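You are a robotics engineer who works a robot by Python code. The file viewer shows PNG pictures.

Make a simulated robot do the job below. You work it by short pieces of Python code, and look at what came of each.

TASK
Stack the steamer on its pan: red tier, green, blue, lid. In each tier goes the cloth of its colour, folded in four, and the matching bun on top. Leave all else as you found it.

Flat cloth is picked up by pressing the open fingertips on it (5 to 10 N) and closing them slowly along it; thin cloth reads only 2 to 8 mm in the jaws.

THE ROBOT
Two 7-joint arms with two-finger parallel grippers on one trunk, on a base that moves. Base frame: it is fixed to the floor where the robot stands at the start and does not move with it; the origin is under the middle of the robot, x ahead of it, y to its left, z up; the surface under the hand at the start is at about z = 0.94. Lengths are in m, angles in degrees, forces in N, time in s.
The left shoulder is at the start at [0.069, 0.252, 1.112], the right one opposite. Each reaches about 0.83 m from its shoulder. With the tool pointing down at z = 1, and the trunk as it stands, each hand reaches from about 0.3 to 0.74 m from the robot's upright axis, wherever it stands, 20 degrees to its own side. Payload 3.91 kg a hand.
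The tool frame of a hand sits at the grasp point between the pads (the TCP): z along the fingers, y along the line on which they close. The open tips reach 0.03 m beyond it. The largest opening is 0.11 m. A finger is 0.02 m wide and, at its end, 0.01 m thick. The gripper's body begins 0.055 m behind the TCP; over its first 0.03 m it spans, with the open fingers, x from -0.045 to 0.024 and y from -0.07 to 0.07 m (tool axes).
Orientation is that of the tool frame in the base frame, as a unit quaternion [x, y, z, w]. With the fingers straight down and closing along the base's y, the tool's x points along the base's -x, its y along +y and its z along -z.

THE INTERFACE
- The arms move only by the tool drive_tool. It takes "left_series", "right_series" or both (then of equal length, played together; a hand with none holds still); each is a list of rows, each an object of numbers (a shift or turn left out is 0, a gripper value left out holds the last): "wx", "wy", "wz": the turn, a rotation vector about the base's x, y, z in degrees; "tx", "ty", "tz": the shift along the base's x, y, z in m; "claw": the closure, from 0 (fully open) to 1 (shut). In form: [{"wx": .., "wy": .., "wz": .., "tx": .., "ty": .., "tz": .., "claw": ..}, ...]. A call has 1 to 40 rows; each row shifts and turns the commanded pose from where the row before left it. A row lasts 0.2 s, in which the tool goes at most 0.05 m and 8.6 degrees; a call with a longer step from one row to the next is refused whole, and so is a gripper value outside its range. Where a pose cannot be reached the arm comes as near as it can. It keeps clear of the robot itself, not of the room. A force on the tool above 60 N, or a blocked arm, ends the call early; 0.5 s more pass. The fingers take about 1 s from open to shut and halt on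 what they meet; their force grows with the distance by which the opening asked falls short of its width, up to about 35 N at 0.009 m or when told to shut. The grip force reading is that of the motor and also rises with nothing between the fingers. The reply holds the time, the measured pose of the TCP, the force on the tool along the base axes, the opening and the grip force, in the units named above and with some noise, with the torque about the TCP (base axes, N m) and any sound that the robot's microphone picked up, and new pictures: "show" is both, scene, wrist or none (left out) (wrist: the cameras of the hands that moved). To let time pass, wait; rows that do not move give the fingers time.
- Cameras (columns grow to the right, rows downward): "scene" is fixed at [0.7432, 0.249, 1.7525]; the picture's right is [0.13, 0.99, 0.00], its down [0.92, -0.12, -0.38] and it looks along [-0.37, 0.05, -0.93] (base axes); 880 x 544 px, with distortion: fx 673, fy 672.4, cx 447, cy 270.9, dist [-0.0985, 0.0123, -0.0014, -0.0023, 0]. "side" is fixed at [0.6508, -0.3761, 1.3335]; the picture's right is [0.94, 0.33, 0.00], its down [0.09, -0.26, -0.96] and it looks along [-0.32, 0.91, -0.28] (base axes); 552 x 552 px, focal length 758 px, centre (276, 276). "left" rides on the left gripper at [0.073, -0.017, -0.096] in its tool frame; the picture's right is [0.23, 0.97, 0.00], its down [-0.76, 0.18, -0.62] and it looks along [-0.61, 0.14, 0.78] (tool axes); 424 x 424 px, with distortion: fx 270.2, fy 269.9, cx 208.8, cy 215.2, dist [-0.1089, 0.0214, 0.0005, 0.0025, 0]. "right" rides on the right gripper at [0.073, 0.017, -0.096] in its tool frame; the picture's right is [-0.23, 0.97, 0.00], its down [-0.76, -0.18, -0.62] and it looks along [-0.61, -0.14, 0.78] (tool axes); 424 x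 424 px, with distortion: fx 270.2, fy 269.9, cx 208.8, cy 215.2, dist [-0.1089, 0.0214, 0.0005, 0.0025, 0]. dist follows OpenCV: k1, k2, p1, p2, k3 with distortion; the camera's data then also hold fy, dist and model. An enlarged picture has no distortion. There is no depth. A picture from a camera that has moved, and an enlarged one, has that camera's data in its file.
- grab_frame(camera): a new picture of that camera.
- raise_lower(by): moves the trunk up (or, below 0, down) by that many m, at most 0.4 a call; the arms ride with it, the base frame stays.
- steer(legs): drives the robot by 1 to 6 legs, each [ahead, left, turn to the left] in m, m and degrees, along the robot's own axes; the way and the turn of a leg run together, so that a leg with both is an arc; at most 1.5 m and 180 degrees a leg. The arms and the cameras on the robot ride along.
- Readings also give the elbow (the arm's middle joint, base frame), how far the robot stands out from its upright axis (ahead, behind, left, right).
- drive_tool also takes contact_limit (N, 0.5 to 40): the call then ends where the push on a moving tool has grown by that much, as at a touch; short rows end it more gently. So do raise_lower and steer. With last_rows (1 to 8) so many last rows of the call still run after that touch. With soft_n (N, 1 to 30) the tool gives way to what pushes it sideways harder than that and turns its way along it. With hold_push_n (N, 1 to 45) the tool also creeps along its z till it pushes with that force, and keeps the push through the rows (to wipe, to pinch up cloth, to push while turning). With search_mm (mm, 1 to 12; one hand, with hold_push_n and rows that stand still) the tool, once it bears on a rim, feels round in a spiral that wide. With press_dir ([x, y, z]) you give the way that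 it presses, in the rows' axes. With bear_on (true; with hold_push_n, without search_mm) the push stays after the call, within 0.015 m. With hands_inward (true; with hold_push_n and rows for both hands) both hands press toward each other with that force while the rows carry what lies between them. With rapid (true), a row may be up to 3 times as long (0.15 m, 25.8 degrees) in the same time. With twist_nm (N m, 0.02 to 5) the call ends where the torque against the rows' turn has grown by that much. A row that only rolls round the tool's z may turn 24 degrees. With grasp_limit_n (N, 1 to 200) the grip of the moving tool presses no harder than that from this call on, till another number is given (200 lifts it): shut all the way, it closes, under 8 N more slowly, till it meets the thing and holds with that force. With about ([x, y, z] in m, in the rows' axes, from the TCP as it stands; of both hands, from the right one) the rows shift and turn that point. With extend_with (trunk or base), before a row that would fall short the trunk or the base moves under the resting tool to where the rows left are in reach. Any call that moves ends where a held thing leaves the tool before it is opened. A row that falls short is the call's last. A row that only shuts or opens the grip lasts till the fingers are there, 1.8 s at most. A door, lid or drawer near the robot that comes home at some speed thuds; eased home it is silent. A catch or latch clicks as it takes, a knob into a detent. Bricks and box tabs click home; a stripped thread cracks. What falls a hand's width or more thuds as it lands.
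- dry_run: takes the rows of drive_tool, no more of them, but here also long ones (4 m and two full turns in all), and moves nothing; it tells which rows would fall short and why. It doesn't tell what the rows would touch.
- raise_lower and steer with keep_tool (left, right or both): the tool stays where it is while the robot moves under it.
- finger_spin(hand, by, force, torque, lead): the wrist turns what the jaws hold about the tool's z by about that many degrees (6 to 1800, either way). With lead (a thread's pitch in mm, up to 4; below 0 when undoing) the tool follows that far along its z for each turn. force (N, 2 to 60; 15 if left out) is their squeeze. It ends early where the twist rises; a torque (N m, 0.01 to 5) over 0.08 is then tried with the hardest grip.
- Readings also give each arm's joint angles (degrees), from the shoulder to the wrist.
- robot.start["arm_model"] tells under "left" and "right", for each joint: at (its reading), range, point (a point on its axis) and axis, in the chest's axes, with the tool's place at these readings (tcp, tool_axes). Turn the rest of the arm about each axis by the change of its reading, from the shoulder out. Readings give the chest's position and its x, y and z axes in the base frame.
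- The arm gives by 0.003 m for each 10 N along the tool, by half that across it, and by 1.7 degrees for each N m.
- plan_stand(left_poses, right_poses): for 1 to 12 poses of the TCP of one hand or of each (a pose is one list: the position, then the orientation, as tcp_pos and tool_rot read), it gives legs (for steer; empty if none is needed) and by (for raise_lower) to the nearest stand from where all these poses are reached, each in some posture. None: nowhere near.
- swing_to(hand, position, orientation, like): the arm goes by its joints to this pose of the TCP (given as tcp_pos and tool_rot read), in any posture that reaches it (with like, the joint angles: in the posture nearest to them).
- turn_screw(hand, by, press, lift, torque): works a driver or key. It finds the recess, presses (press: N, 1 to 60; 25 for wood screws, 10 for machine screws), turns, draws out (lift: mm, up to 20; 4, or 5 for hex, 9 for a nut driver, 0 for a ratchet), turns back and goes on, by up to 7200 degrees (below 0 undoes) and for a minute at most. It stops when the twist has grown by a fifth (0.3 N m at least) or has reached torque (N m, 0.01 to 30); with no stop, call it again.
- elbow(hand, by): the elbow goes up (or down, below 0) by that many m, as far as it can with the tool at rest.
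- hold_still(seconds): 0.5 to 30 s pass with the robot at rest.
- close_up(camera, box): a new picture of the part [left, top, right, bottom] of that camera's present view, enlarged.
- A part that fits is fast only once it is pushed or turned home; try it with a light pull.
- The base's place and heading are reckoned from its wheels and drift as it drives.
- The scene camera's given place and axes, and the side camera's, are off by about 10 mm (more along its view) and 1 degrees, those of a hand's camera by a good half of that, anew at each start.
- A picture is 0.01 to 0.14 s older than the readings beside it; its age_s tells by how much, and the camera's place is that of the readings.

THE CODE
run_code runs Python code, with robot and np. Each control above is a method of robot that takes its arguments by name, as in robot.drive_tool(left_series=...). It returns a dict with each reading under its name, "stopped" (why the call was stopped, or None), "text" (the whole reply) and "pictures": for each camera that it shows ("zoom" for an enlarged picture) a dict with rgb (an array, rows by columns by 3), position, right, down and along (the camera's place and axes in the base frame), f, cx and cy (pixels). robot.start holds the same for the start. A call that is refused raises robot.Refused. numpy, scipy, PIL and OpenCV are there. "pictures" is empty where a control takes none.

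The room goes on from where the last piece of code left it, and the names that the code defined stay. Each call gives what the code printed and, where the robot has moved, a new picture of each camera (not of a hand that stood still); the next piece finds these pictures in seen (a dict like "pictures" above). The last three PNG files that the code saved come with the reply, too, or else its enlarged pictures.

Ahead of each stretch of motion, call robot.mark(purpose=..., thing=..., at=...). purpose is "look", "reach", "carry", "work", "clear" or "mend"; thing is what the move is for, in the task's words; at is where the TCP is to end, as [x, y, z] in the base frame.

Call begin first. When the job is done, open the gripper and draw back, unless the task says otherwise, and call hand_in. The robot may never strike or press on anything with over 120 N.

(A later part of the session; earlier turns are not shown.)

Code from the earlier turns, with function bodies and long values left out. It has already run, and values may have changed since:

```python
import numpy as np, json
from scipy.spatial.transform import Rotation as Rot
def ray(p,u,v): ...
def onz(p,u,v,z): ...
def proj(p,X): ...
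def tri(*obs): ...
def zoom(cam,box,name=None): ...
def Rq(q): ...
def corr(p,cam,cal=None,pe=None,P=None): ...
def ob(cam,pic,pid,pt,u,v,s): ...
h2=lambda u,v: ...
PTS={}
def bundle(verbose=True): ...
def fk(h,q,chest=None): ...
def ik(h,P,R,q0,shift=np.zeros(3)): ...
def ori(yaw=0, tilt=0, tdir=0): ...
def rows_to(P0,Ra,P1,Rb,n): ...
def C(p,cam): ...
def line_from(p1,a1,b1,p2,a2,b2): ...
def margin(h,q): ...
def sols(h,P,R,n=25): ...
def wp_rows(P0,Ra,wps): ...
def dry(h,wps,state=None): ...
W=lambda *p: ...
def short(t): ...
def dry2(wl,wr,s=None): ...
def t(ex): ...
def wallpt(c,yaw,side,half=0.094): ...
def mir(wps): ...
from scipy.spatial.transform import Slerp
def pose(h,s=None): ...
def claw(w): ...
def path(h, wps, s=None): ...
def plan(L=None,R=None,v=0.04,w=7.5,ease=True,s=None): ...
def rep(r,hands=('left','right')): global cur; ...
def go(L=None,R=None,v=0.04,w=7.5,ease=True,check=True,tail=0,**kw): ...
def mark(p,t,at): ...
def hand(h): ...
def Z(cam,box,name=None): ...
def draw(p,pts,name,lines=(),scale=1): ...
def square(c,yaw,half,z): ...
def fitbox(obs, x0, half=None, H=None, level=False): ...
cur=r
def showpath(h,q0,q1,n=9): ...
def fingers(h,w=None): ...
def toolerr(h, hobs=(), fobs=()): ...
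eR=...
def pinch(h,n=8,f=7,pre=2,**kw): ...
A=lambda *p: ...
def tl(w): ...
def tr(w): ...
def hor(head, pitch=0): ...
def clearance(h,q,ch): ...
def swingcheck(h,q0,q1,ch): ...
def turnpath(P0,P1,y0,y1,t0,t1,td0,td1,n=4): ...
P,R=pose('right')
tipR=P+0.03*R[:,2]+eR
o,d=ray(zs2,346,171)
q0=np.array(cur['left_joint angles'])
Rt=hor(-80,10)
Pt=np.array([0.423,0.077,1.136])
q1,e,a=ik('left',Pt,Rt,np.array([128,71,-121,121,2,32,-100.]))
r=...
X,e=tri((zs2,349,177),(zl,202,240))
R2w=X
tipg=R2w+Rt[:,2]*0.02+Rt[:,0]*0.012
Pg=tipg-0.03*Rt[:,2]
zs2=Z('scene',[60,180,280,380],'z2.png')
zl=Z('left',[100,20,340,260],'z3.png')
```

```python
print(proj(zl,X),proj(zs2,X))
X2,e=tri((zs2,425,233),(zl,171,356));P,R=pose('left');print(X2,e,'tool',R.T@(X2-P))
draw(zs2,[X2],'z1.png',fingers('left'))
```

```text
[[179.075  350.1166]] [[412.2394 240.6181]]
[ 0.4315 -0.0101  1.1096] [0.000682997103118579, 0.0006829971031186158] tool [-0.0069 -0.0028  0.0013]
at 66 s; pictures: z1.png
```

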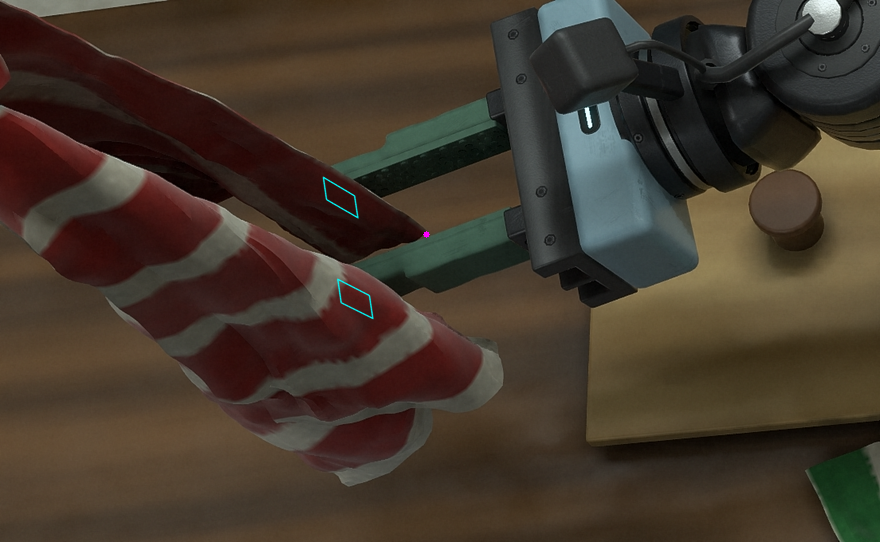

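```python
d=-Rt[:,2]*0.002
mark('work','red cloth',P+3*d)
r=robot.drive_tool(left_series=[dict(tx=float(d[0]),ty=float(d[1]),tz=float(d[2]),claw=claw(w_)) for w_ in (0.022,0.01,0.0)]+[dict(claw=1.0)]);rep(r,['left'])
zs2=Z('scene',[60,180,280,380],'z2.png');zl=Z('left',[100,20,340,260],'z3.png')
print(pose('right')[0])
```

```text
t 67.0 stopped None
left [ 0.4279 -0.0051  1.1167] yaw 99.8 z [ 0.169 -0.97  -0.177] w 0.0019 g 34.4 F [0.0, -0.7, -0.3] T [-0.03, -0.01, 0.02] q [ 114.   60. -109.  122.    3.   18. -102.]
  | left joints allow a turn about the tool's z of: [130.0, -320.0]
  | robot x, y, heading: [0.0011, -0.0965, -0.0]
[ 0.4746 -0.0621  1.3553]
at 68 s; pictures: scene, left, side, z2.png, z3.png
```

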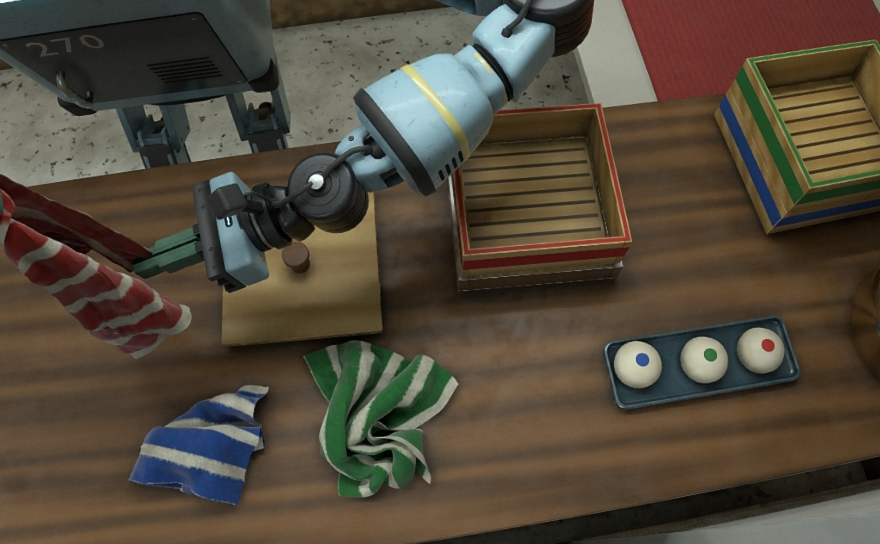

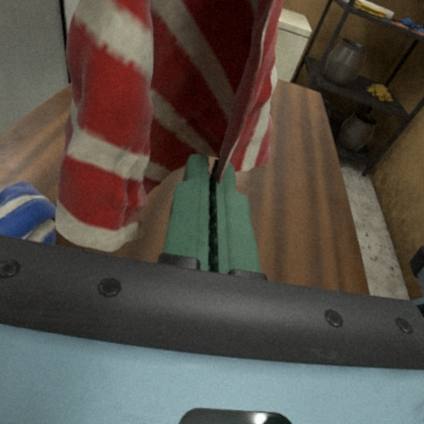

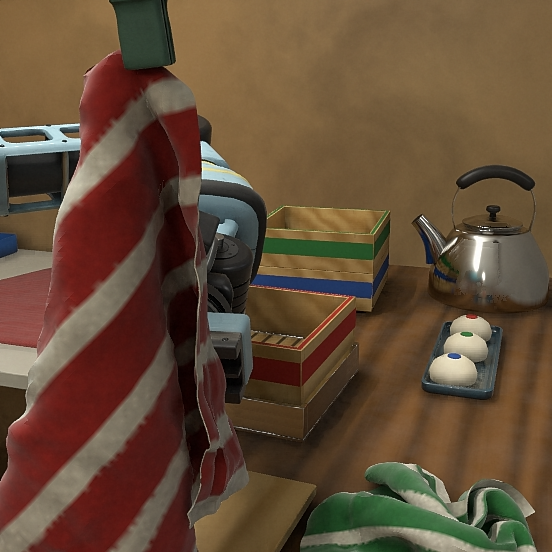

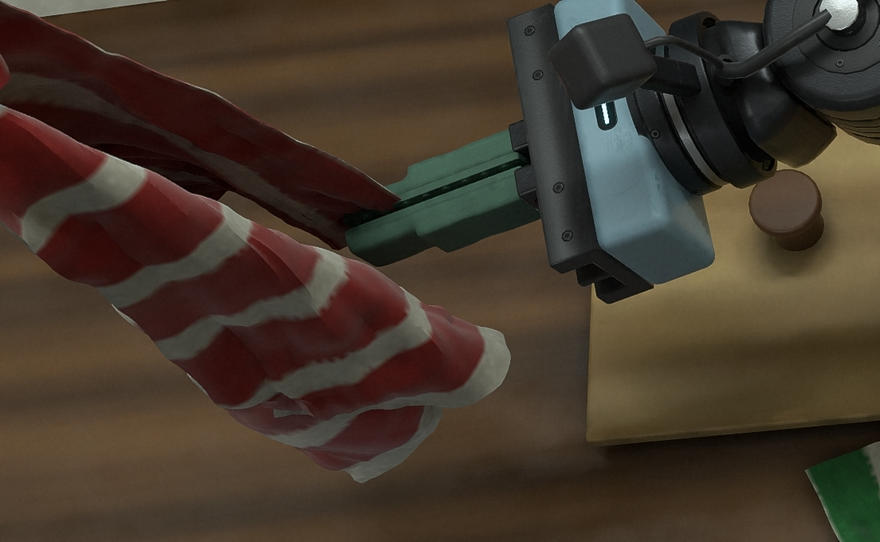

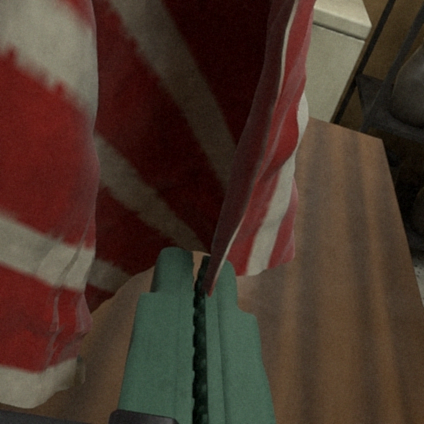

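```python
def tips(h):
    P,R=pose(h);return P+0.03*R[:,2]
def T(tip,R,w=None): return (np.array(tip,float)-0.03*R[:,2],R,w)
def slerp(Ra,Rb,s): return Slerp([0,1],Rot.from_matrix([Ra,Rb]))(s).as_matrix()
tL,tR=tips('left'),tips('right');RL,RR=pose('left')[1],pose('right')[1]
print(tL,tR,np.linalg.norm(tL-tR))
fL=np.array([0.46,-0.06,1.25]);fR=np.array([0.46,-0.277,1.236])
d0=tR-tL;d1=fR-fL;wl=[];wr=[]
for s in (0.25,0.5,0.75,1):
    m=(tL+tR)/2*(1-s)+(fL+fR)/2*s+np.array([0,0,0.03])*np.sin(np.pi*s);d=d0*(1-s)+d1*s
    d=d/np.linalg.norm(d)*(np.linalg.norm(d0)*(1-s)+np.linalg.norm(d1)*s-0.012*np.sin(np.pi*s))
    wl.append(T(m-d/2,slerp(RL,ori(90),s)));wr.append(T(m+d/2,slerp(RR,ori(90),s)))
mark('work','red cloth',wl[-1][0])
go(L=wl,R=wr,v=0.03,w=7,tail=3)
print(cur['left_elbow'])
zs2=Z('scene',[0,130,300,430],'z2.png')
```

```text
[ 0.433  -0.0342  1.1114] [ 0.4777 -0.0603  1.3255] 0.22030335316823552
t 71.8 stopped None
left [ 0.4594 -0.06    1.2803] yaw 90.4 z [ 0.006  0.    -1.   ] w 0.0019 g 34.8 F [0.1, -0.1, -0.1] T [0.01, 0.02, 0.04] q [ 155.   10. -114.   78.  -42.   90.  -33.]
right [ 0.4602 -0.2771  1.2655] yaw 90.3 z [-0.003 -0.    -1.   ] w 0.0014 g 34.9 F [-0.2, 0.2, -0.4] T [-0.02, -0.01, 0.02] q [ 148.   34. -104.   91.  123.  -99.  -35.]
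  | left joints allow a turn about the tool's z of: [150.0, -220.0]
  | right joints allow a turn about the tool's z of: [220.0, -140.0]
  | robot x, y, heading: [0.0011, -0.0965, -0.0]
[0.2741, 0.1861, 1.448]
at 73 s; pictures: scene, right, left, side, z2.png
```

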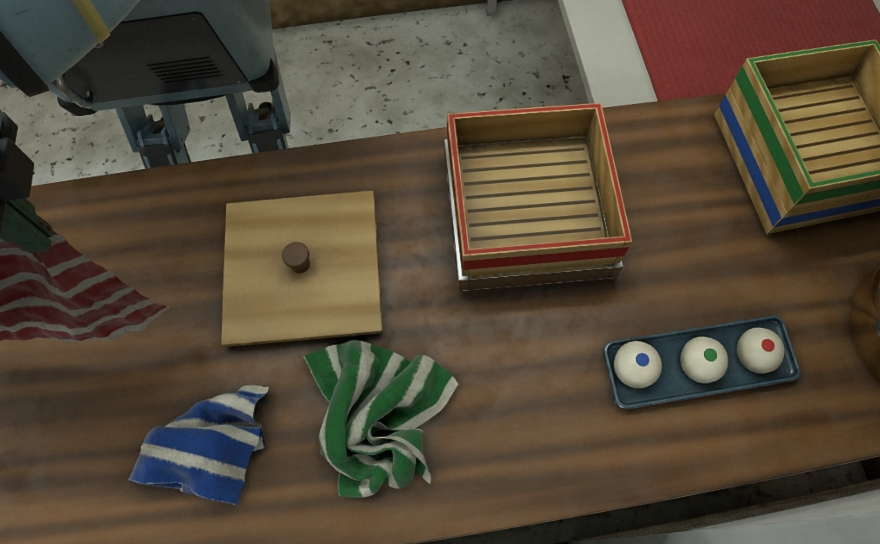

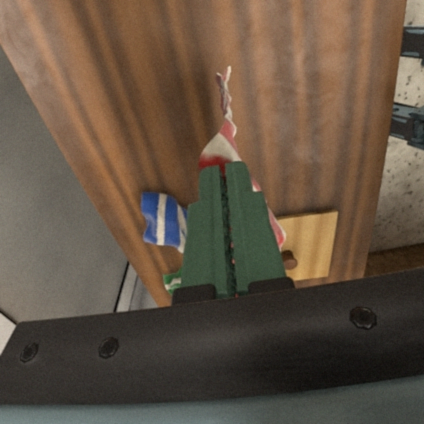

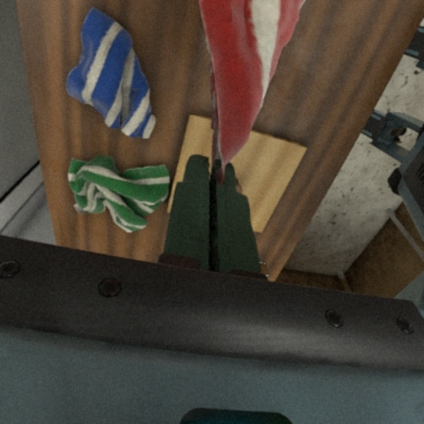

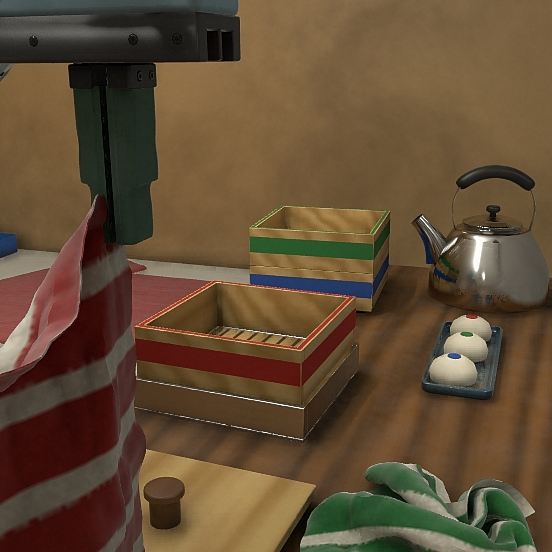

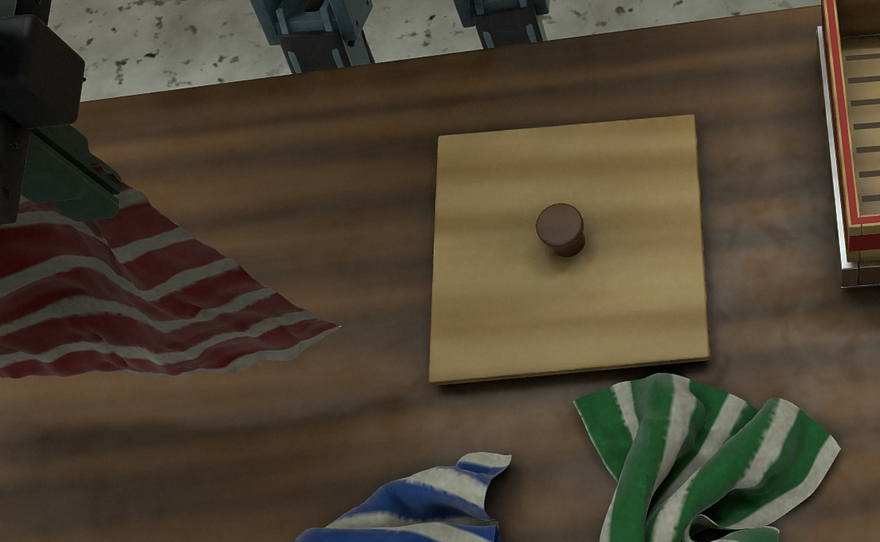

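```python
hr=hand('right');hl=hand('left')
def onplane(p,u,v,ax,val):
    o,d=ray(p,u,v);return o+d*(val-o[ax])/d[ax]
for x in (0.44,0.45,0.46): print(onplane(zs2,341,326,0,x))
for z in (0.99,1.0,1.01,1.02): print(onz(hr,229,66,z))
sc_=C(robot.grab_frame(camera='scene')['pictures']['scene'],'scene');sd_=C(robot.grab_frame(camera='side')['pictures']['side'],'side')
for v in (198,255,272,322,338,400,415,478,495): print(v,onplane(sd_,125,v,1,-0.055))
zr_=Z('right',[130,30,330,230],'z1.png');zl=Z('left',[130,0,330,200],'z2.png')
```

```text
[ 0.44   -0.0409  1.0015]
[ 0.45   -0.0313  1.0262]
[ 0.46   -0.0217  1.0509]
[ 0.4401 -0.2894  0.99  ]
[ 0.4405 -0.291   1.    ]
[ 0.4408 -0.2927  1.01  ]
[ 0.4412 -0.2943  1.02  ]
198 [ 0.4547 -0.055   1.2607]
255 [ 0.4528 -0.055   1.2313]
272 [ 0.4522 -0.055   1.2223]
322 [ 0.4504 -0.055   1.1951]
338 [ 0.4499 -0.055   1.1862]
400 [ 0.4475 -0.055   1.1504]
415 [ 0.4469 -0.055   1.1415]
478 [ 0.4444 -0.055   1.1026]
495 [ 0.4437 -0.055   1.0917]
at 73 s; pictures: z1.png, z2.png
```

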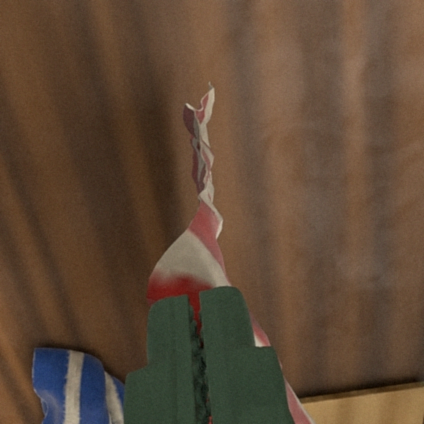

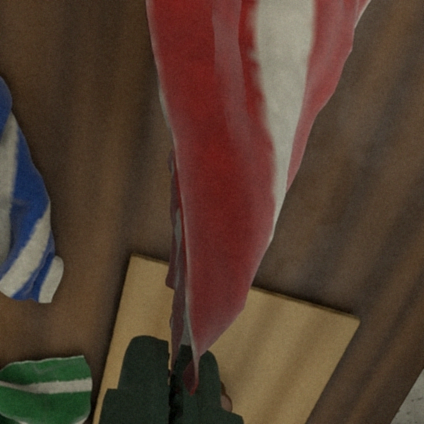

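```python
yL,yR=-0.048,-0.285
pts=[(0.462,1.215),(0.44,1.18),(0.385,1.135),(0.305,1.085)]
wl=[T([x,yL,z],ori(90)) for x,z in pts];wr=[T([x,yR,z-0.015],ori(90)) for x,z in pts]
mark('work','red cloth',wl[-1][0])
go(L=wl,R=wr,v=0.02,tail=2)
zs2=Z('scene',[0,130,260,390],'z2.png')
```

```text
t 76.4 stopped None
left [ 0.3052 -0.0478  1.115 ] yaw 89.6 z [-0.001 -0.004 -1.   ] w 0.0019 g 35.1 F [0.1, 0.1, 0.0] T [-0.02, 0.01, 0.04] q [ 152.   19. -113.  126.  -57.   63.   -0.]
right [ 0.3048 -0.2852  1.1006] yaw 90.1 z [-0.     0.003 -1.   ] w 0.0014 g 35.4 F [0.0, 0.0, 0.0] T [0.0, 0.0, 0.03] q [ 143.   49. -110.  138.  111.  -78.   -7.]
  | left joints allow a turn about the tool's z of: [180.0, -190.0]
  | right joints allow a turn about the tool's z of: [190.0, -170.0]
  | robot x, y, heading: [0.0011, -0.0965, -0.0]
at 77 s; pictures: scene, right, left, side, z2.png
```

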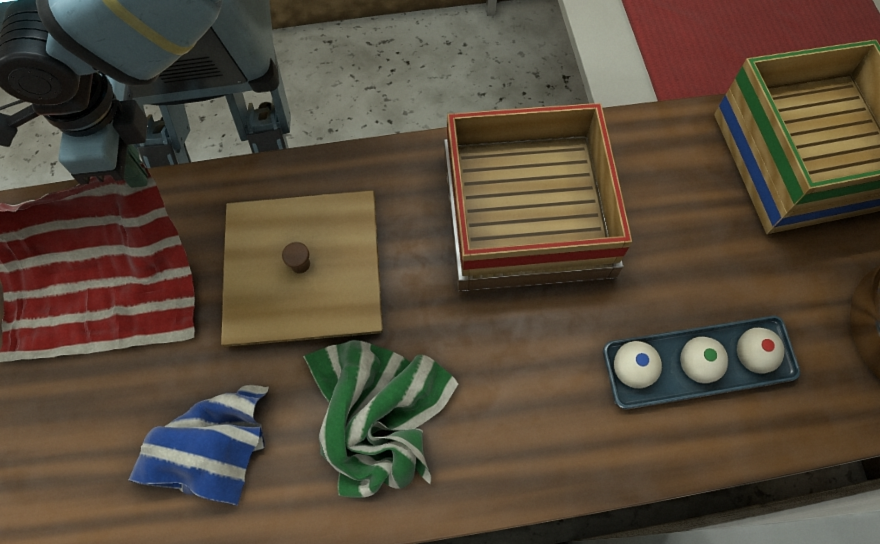

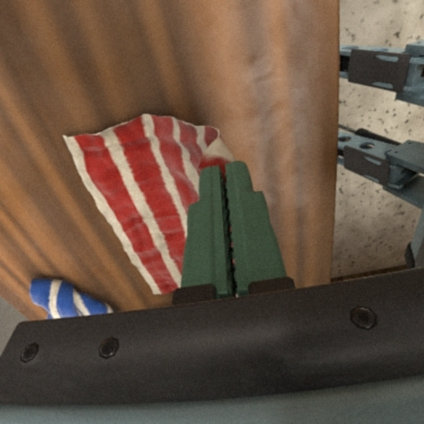

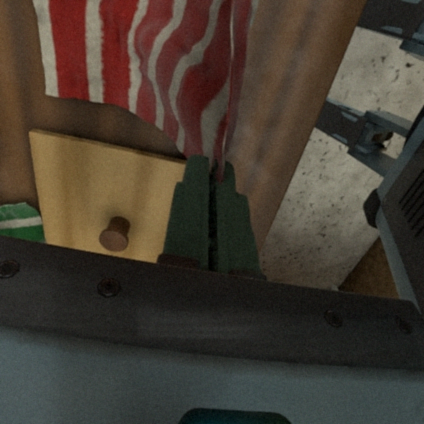

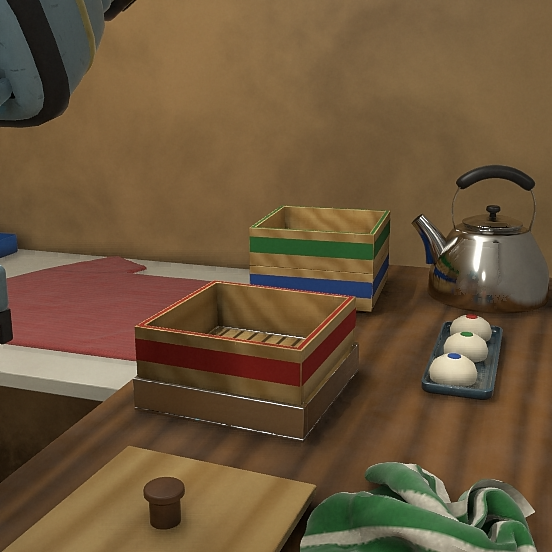

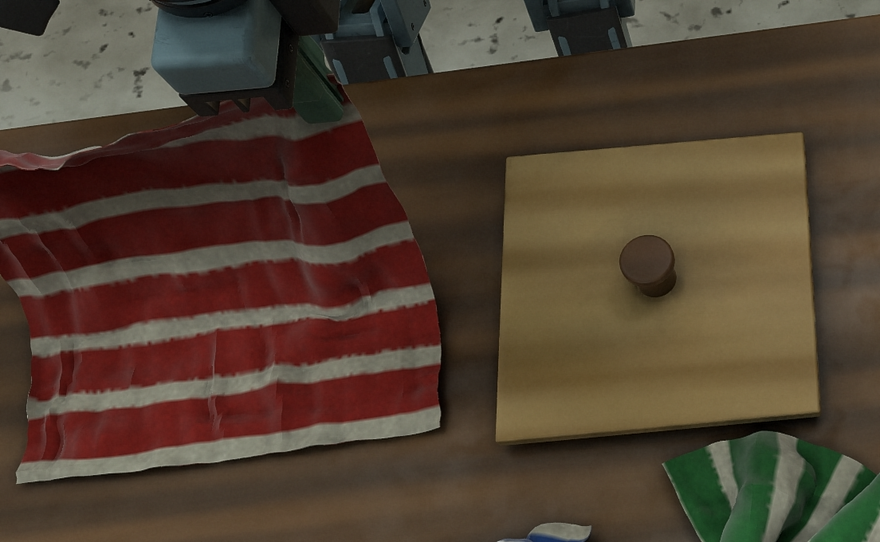

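```python
hr=hand('right');hl=hand('left')
ZC=0.946
print('scene',onz(zs2,440,428,ZC),onz(zs2,17,483,ZC))
print('right',onz(hr,153,294,ZC),onz(hr,63,136,ZC))
print('left',onz(hl,45,95,ZC))
print(tri((zs2,440,428),(hl,45,95)),tri((zs2,17,483),(hr,63,136)),tri((zs2,440,428),(hr,153,294)))
for u,v in ((440,406),(441,364),(441,344),(435,299),(431,283)): print(onz(zs2,u,v,ZC))
print('lid',onz(hl,30,129,0.959),PTS['lidD'])
```

```text
scene [ 0.4552 -0.0335  0.946 ] [ 0.4556 -0.2885  0.946 ]
right [ 0.4572 -0.0385  0.946 ] [ 0.4552 -0.2954  0.946 ]
left [ 0.4614 -0.0218  0.946 ]
(array([ 0.4574, -0.0277,  0.9566]), [0.002634949050674127, 0.0026349490506740393]) (array([ 0.4557, -0.293 ,  0.9424]), [0.0023507178379003468, 0.0023507178379002366]) (array([ 0.4566, -0.0351,  0.9445]), [0.0021323217198089372, 0.002132321719808943])
[ 0.4408 -0.0337  0.946 ]
[ 0.4129 -0.0334  0.946 ]
[ 0.3992 -0.0335  0.946 ]
[ 0.3675 -0.0377  0.946 ]
[ 0.3558 -0.0404  0.946 ]
lid [0.4738 0.0106 0.959 ] [0.473  0.0049 0.9592]
at 77 s; pictures: none, as the robot has not moved
```

```python
ptsL=[(0.335,1.06,5),(0.385,1.025,14),(0.422,0.985,22),(0.437,0.958,25)]
ptsR=[(0.335,1.045,5),(0.378,1.015,14),(0.409,0.982,22),(0.420,0.958,25)]
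wl=[T([x,-0.039,z],ori(90,t_,180)) for x,z,t_ in ptsL];wr=[T([x,-0.288,z],ori(90,t_,180)) for x,z,t_ in ptsR]
mark('work','red cloth',wl[-1][0])
go(L=wl,R=wr,v=0.02,tail=2)
zs2=Z('scene',[0,170,260,390],'z2.png');zl=Z('left',[90,40,330,280],'z1.png');zr_=Z('right',[100,40,340,280],'z3.png')
```

```text
t 79.3 stopped None
left [ 0.4494 -0.0393  0.9853] yaw 90.2 z [-0.418  0.004 -0.908] w 0.0016 g 34.7 F [0.0, 0.4, 0.2] T [-0.06, -0.04, 0.03] q [ 121.   12. -120.   80.  -50.   80.  -35.]
right [ 0.4326 -0.2878  0.9849] yaw 90.1 z [-0.417 -0.003 -0.909] w 0.0014 g 35.0 F [-0.3, 0.4, 0.3] T [-0.03, -0.07, 0.03] q [ 120.   34. -117.   94.  120.  -84.  -38.]
  | left joints allow a turn about the tool's z of: [140.0, -220.0]
  | right joints allow a turn about the tool's z of: [220.0, -140.0]
  | robot x, y, heading: [0.0011, -0.0965, -0.0]
at 79 s; pictures: scene, right, left, side, z2.png, z1.png, z3.png
```

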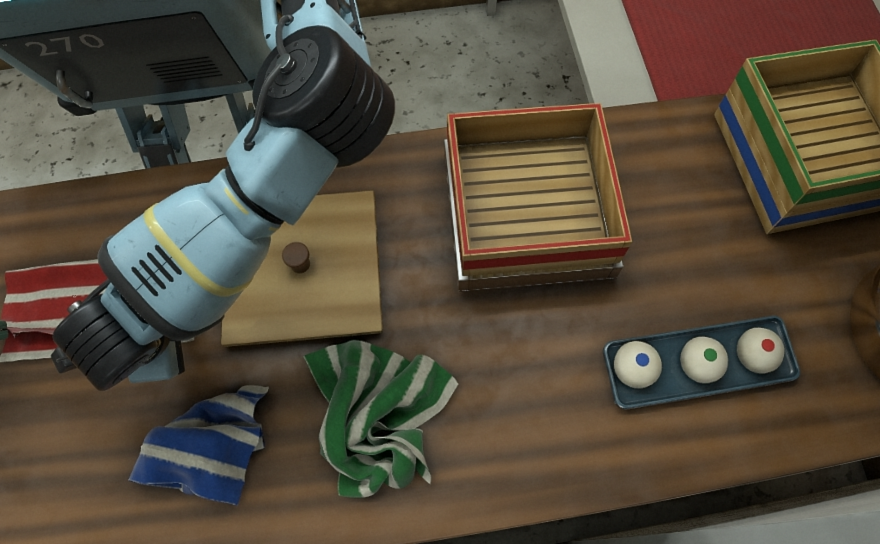

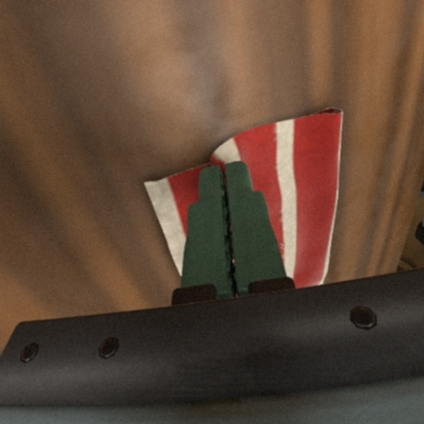

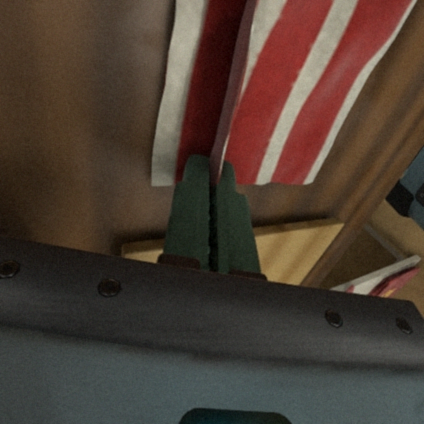

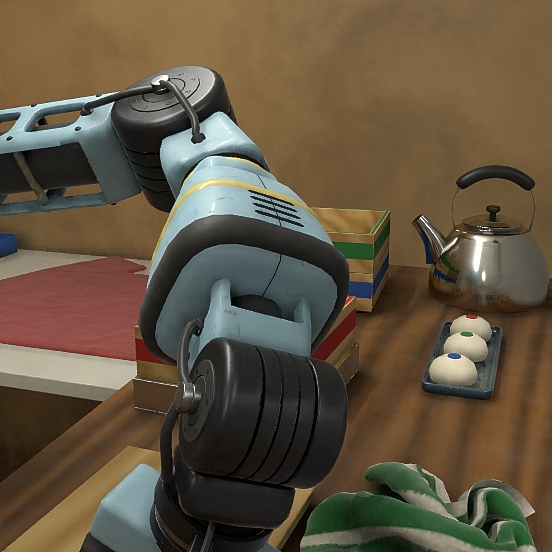

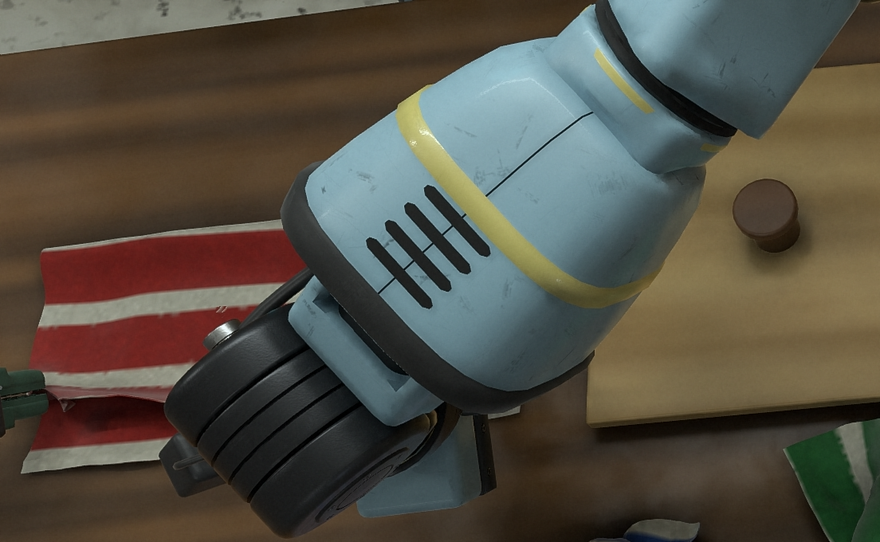

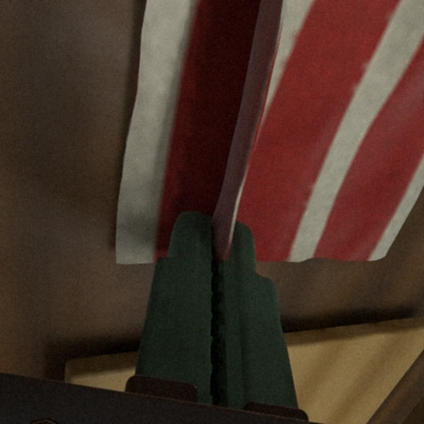

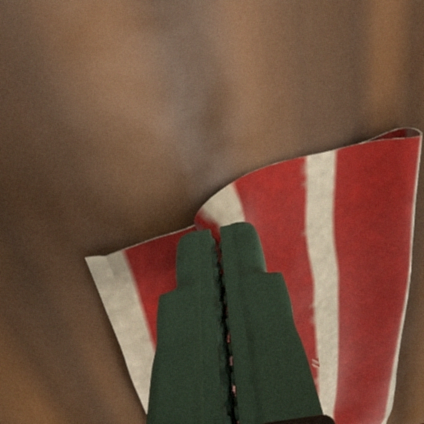

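```python
print('L corner',onz(zl,116,263,ZC),'L w2',onz(zl,289,261,0.951),onz(zl,315,259,0.951),'crease',onz(zl,385,258,0.953))
print('R corner',onz(zr_,85,258,ZC),'R w2',onz(zr_,305,156,0.953),onz(zr_,336,150,0.953),'crease',onz(zr_,421,132,0.951))
print('scene',onz(zs2,22,473,ZC),onz(zs2,520,412,ZC),onz(zs2,38,327,0.953),onz(zs2,45,304,0.953),onz(zs2,41,250,0.951))
print(tips('left'),tips('right'))
```

```text
L corner [ 0.462  -0.0248  0.946 ] L w2 [ 0.3944 -0.0258  0.951 ] [ 0.3814 -0.0261  0.951 ] crease [ 0.343  -0.0263  0.953 ]
R corner [ 0.4573 -0.2988  0.946 ] R w2 [ 0.384  -0.3051  0.953 ] [ 0.3725 -0.3029  0.953 ] crease [ 0.3353 -0.2958  0.951 ]
scene [ 0.4562 -0.2874  0.946 ] [ 0.4579 -0.0337  0.946 ] [ 0.3785 -0.2848  0.953 ] [ 0.3657 -0.2828  0.953 ] [ 0.3323 -0.2903  0.951 ]
[ 0.4368 -0.0392  0.9581] [ 0.4201 -0.2879  0.9576]
at 79 s; pictures: none, as the robot has not moved
```

```python
tL,tR=tips('left'),tips('right');Rf=ori(90,25,180)
mark('clear','red cloth',[0.43,0.12,1.09])
wl=[T(tL+[0,0,-0.002],Rf,0.022),T(tL+[0.001,0,-0.002],Rf,0.022)];wr=[T(tR+[0.004,0.003,-0.002],Rf,0.03),T(tR+[0.005,0.003,-0.002],Rf,0.03)]
go(L=wl,R=wr,v=0.003,ease=False)
wl=[T(tL+[0.02,0,0.025],Rf),T([0.46,0.03,1.04],ori(55,10,180)),T([0.43,0.12,1.07],ori(15))]
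wr=[T(tR+[0.03,0.003,0.025],Rf),T([0.435,-0.285,1.02],ori(50,10,180),0.04),T([0.398,-0.275,1.01],ori(0),0.04)]
go(L=wl,R=wr,v=0.03,w=8)
zs2=Z('scene',[0,210,240,390],'z2.png');zr_=Z('right',[80,20,380,320],'z3.png')
```

```text
t 80.2 stopped None
left [ 0.4509 -0.0393  0.9839] yaw 90.1 z [-0.429 -0.002 -0.903] w 0.0216 g 0.1 F [-0.3, 1.0, 2.7] T [-0.06, 0.03, 0.04] q [ 120.   12. -120.   79.  -49.   80.  -36.]
right [ 0.438  -0.2848  0.9835] yaw 89.6 z [-0.426 -0.    -0.905] w 0.0302 g 0.1 F [-0.1, 0.5, 0.4] T [-0.06, -0.03, 0.03] q [ 119.   32. -116.   92.  120.  -85.  -39.]
  | left joints allow a turn about the tool's z of: [140.0, -220.0]
  | right joints allow a turn about the tool's z of: [220.0, -140.0]
  | robot x, y, heading: [0.0011, -0.0965, -0.0]
t 83.5 stopped None
left [0.4301 0.1203 1.099 ] yaw 14.7 z [ 0.004  0.001 -1.   ] w 0.0216 g 0.0 F [0.0, -0.1, 0.0] T [0.01, 0.0, 0.0] q [ 137.   47. -112.  114.  -72.   82. -103.]
right [ 0.3985 -0.2759  1.0393] yaw 0.1 z [ 0.002  0.004 -1.   ] w 0.0402 g 0.1 F [0.0, 0.3, 0.4] T [-0.03, 0.01, 0.0] q [ 141.   38. -126.  121.  106.  -66.   72.]
  | left joints allow a turn about the tool's z of: [70.0, -280.0]
  | right joints allow a turn about the tool's z of: [110.0, -240.0]
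  | robot x, y, heading: [0.0011, -0.0965, -0.0]
at 83 s; pictures: scene, right, left, side, z2.png, z3.png
```

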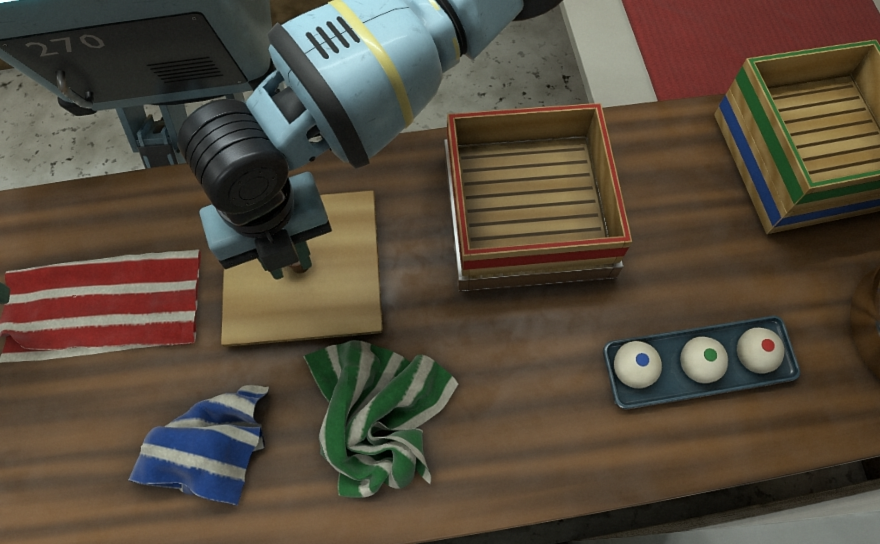

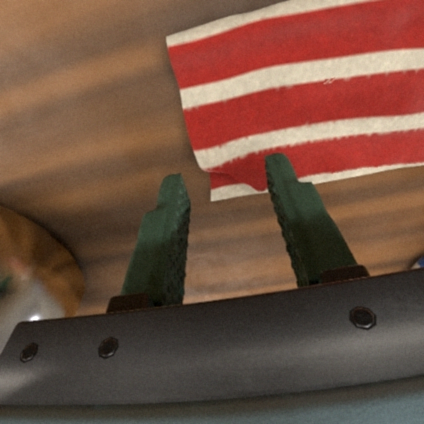

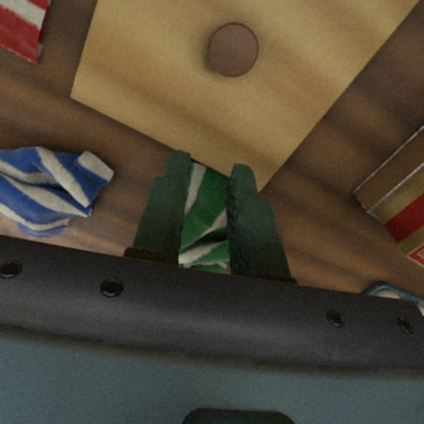

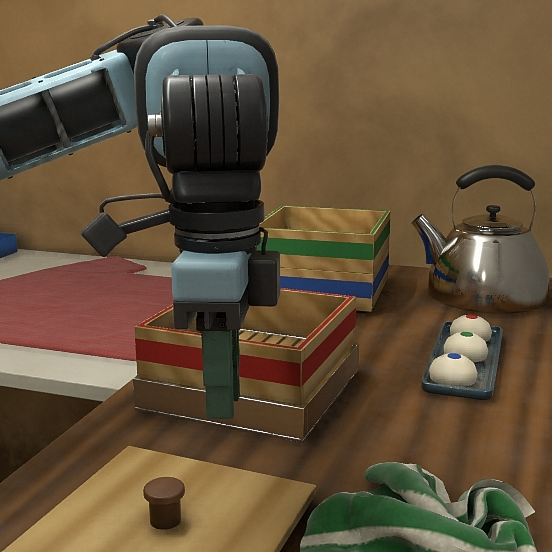

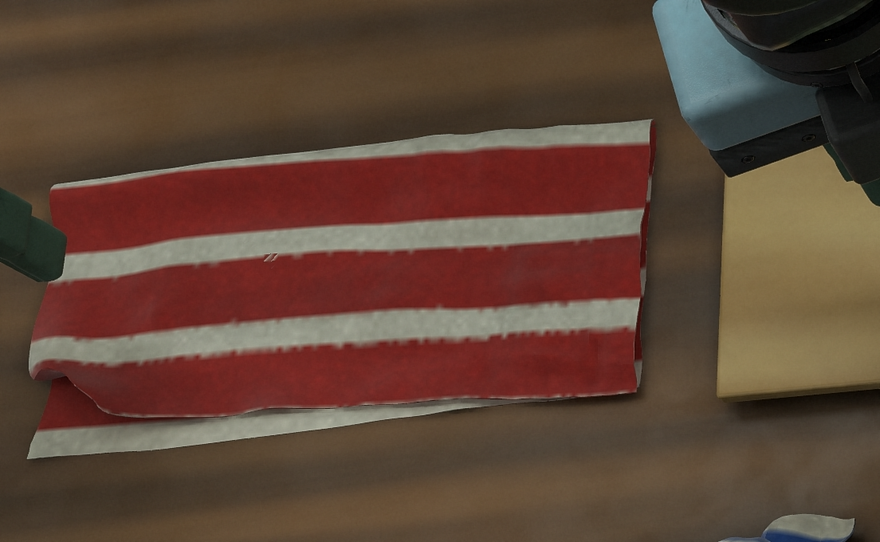

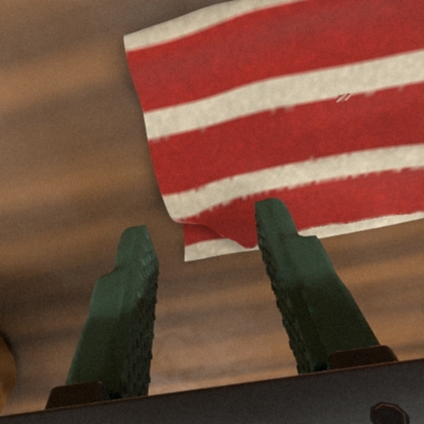

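```python
za=Z('scene',[0,305,70,370],'z1.png');zb_=Z('right',[180,130,280,230],'z2.png')
for nm,uv in dict(W1=(27,459),a=(30,375),b=(65,377),c=(105,412),d=(200,416),R2=(636,392),W2=(641,388),crL=(652,120),crR=(50,186)).items(): print(nm,onz(zs2,*uv,0.949))
```

```text
W1 [ 0.4579 -0.2853  0.949 ]
a [ 0.4204 -0.2889  0.949 ]
b [ 0.4233 -0.274   0.949 ]
c [ 0.4414 -0.2552  0.949 ]
d [ 0.4486 -0.2152  0.949 ]
R2 [ 0.4629 -0.0324  0.949 ]
W2 [ 0.4615 -0.0304  0.949 ]
crL [ 0.3354 -0.0268  0.949 ]
crR [ 0.3318 -0.2916  0.949 ]
at 83 s; pictures: z1.png, z2.png
```

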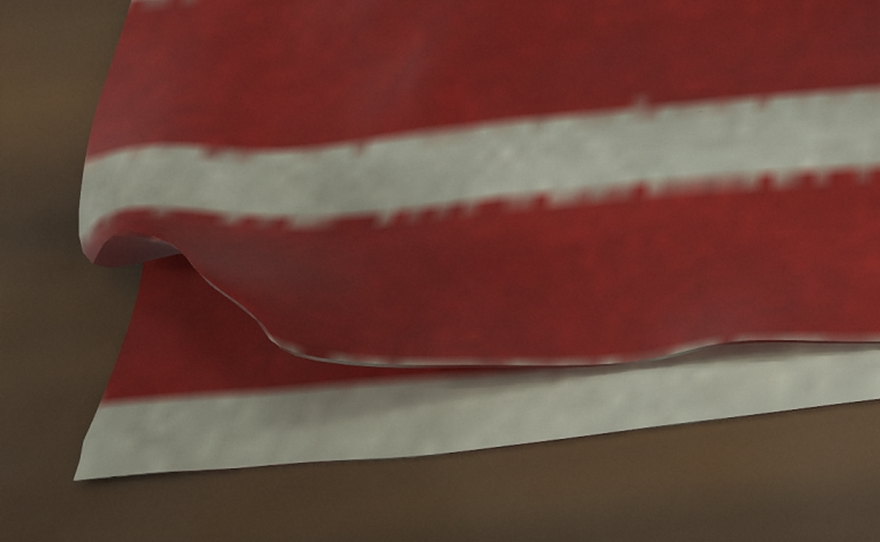

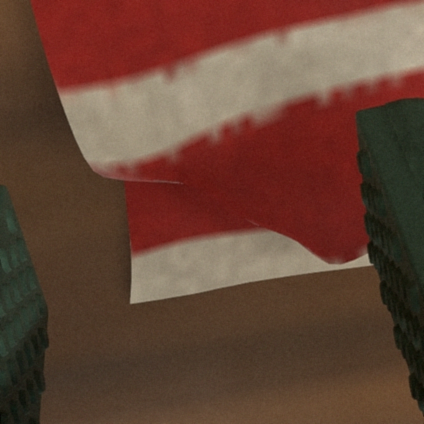

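```python
for uv in ((124,36),(146,120),(163,200),(185,261)): print(onz(zr_,*uv,0.949))
print(onz(zs2,50,270,0.949))
def touch(h,tip,R,w=None,above=0.012,depth=0.008,via=None):
    wp=(via or [])+[T(np.array(tip)+[0,0,above],R,w)]
    go(**{h[0].upper():wp},v=0.025)
    return go(**{h[0].upper():[T(np.array(tip)-[0,0,depth],R)]},v=0.005,contact_limit=3,check=False,ease=False)
```

```text
[ 0.3331 -0.2938  0.949 ]
[ 0.3669 -0.2943  0.949 ]
[ 0.4087 -0.297   0.949 ]
[ 0.4518 -0.2943  0.949 ]
[ 0.3725 -0.2865  0.949 ]
at 83 s; pictures: none, as the robot has not moved
```

```python
tp=np.array([0.396,-0.271,0.946])
mark('reach','red cloth',tp+[0,0,0.03])
touch('right',tp,ori(0),0.036,depth=0.012)
mark('work','red cloth',tp+[0,0.03,0.09])
pinch('right',n=7)
z0=tips('right');print(z0)
go(R=[T(z0+[0,0.003,0.02],ori(0)),T(z0+[0,0.022,0.06],ori(0))],v=0.015,tail=2)
zs2=Z('scene',[0,210,240,390],'z2.png');zr_=Z('right',[80,20,380,320],'z3.png')
```

```text
t 84.7 stopped None
right [ 0.396  -0.2707  0.9879] yaw 0.1 z [ 0.    -0.006 -1.   ] w 0.0362 g 0.1 F [-0.2, 0.2, 0.1] T [-0.02, -0.03, 0.0] q [ 134.   37. -126.  122.   98.  -63.   76.]
  | right joints allow a turn about the tool's z of: [100.0, -250.0]
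  | robot x, y, heading: [0.0011, -0.0965, -0.0]
t 86.3 stopped stopped in row 5 (right hand): the force on the tool changed by as much as was asked; the commanded pose now lies on the row's line, as far along as the tool got
right [ 0.3962 -0.2707  0.9708] yaw 0.1 z [ 0.002 -0.002 -1.   ] w 0.0362 g 0.0 F [-0.4, 0.3, 0.8] T [-0.07, -0.06, 0.0] q [ 132.   36. -127.  121.   95.  -62.   77.]
  | right joints allow a turn about the tool's z of: [100.0, -250.0]
  | robot x, y, heading: [0.0011, -0.0965, -0.0]
  | stopped in row 5 (right hand): the force on the tool changed by as much as was asked; the commanded pose now lies on the row's line, as far along as the tool got
t 89.2 stopped None
right [ 0.3964 -0.2703  0.9705] yaw -0.0 z [-0.004  0.004 -1.   ] w 0.0019 g 34.7 F [-0.6, -1.0, 7.8] T [-0.08, -0.07, 0.0] q [ 131.   37. -126.  121.   96.  -62.   77.]
  | right joints allow a turn about the tool's z of: [100.0, -250.0]
  | robot x, y, heading: [0.0011, -0.0965, -0.0]
[ 0.3963 -0.2702  0.9405]
t 90.9 stopped None
right [ 0.3958 -0.2484  1.0287] yaw -0.0 z [ 0.004 -0.006 -1.   ] w 0.0019 g 35.1 F [-0.3, 0.4, -0.3] T [-0.04, -0.04, 0.0] q [ 137.   35. -121.  121.  104.  -67.   77.]
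  | right joints allow a turn about the tool's z of: [110.0, -250.0]
  | robot x, y, heading: [0.0011, -0.0965, -0.0]
at 91 s; pictures: scene, right, side, z2.png, z3.png
```

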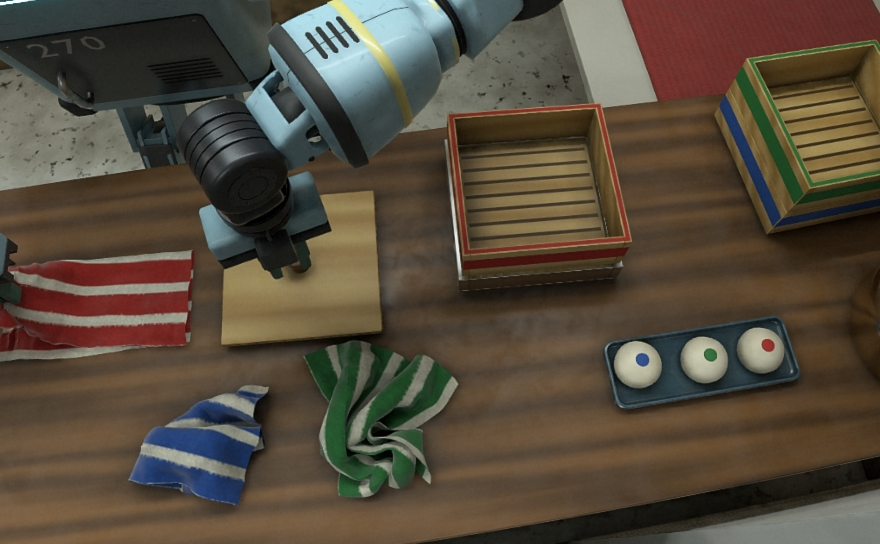

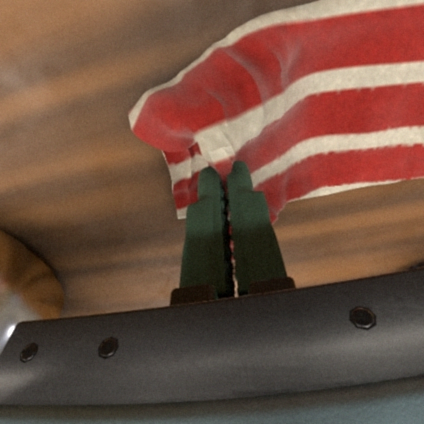

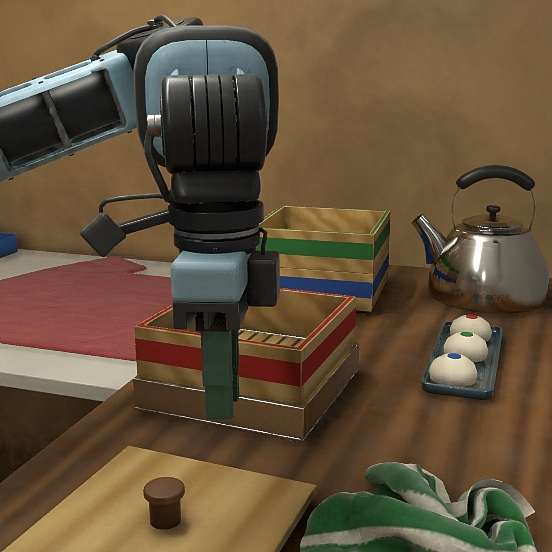

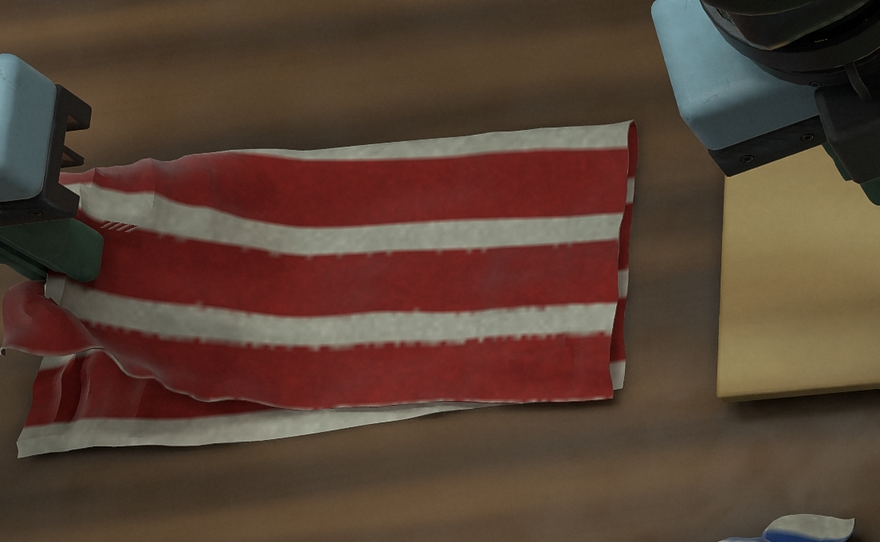

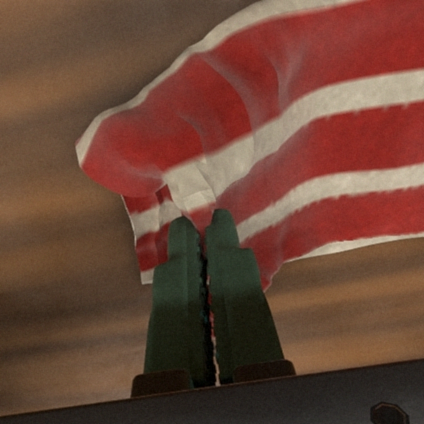

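```python
for uv in ((122,195),(141,283)): print(onz(zr_,*uv,0.946))
mark('mend','red cloth',[0.396,-0.272,0.975])
go(R=[T([0.397,-0.247,0.965],ori(0)),T([0.398,-0.252,0.9455],ori(0))],v=0.015)
rows=[dict(ty=-0.0045,claw=claw(0.038*(i+1)/4)) for i in range(4)]
r=robot.drive_tool(right_series=rows);rep(r,['right'])
zs2=Z('scene',[0,240,140,380],'z2.png');zr_=Z('right',[110,60,330,280],'z3.png')
```

```text
[ 0.3952 -0.2893  0.946 ]
[ 0.4545 -0.2973  0.946 ]
t 92.4 stopped None
right [ 0.398  -0.2522  0.9747] yaw -0.0 z [-0.006  0.006 -1.   ] w 0.0019 g 34.9 F [0.0, 0.6, 0.7] T [-0.02, -0.01, -0.01] q [ 130.   34. -124.  120.   97.  -63.   78.]
  | right joints allow a turn about the tool's z of: [100.0, -250.0]
  | robot x, y, heading: [0.0011, -0.0965, -0.0]
t 93.6 stopped None
right [ 0.3976 -0.2698  0.9746] yaw -0.1 z [-0.006  0.008 -1.   ] w 0.0381 g 0.0 F [-0.3, 0.3, -0.1] T [-0.04, -0.03, -0.01] q [ 132.   37. -126.  121.   97.  -62.   76.]
  | right joints allow a turn about the tool's z of: [100.0, -250.0]
  | robot x, y, heading: [0.0011, -0.0965, -0.0]
at 94 s; pictures: scene, right, side, z2.png, z3.png
```

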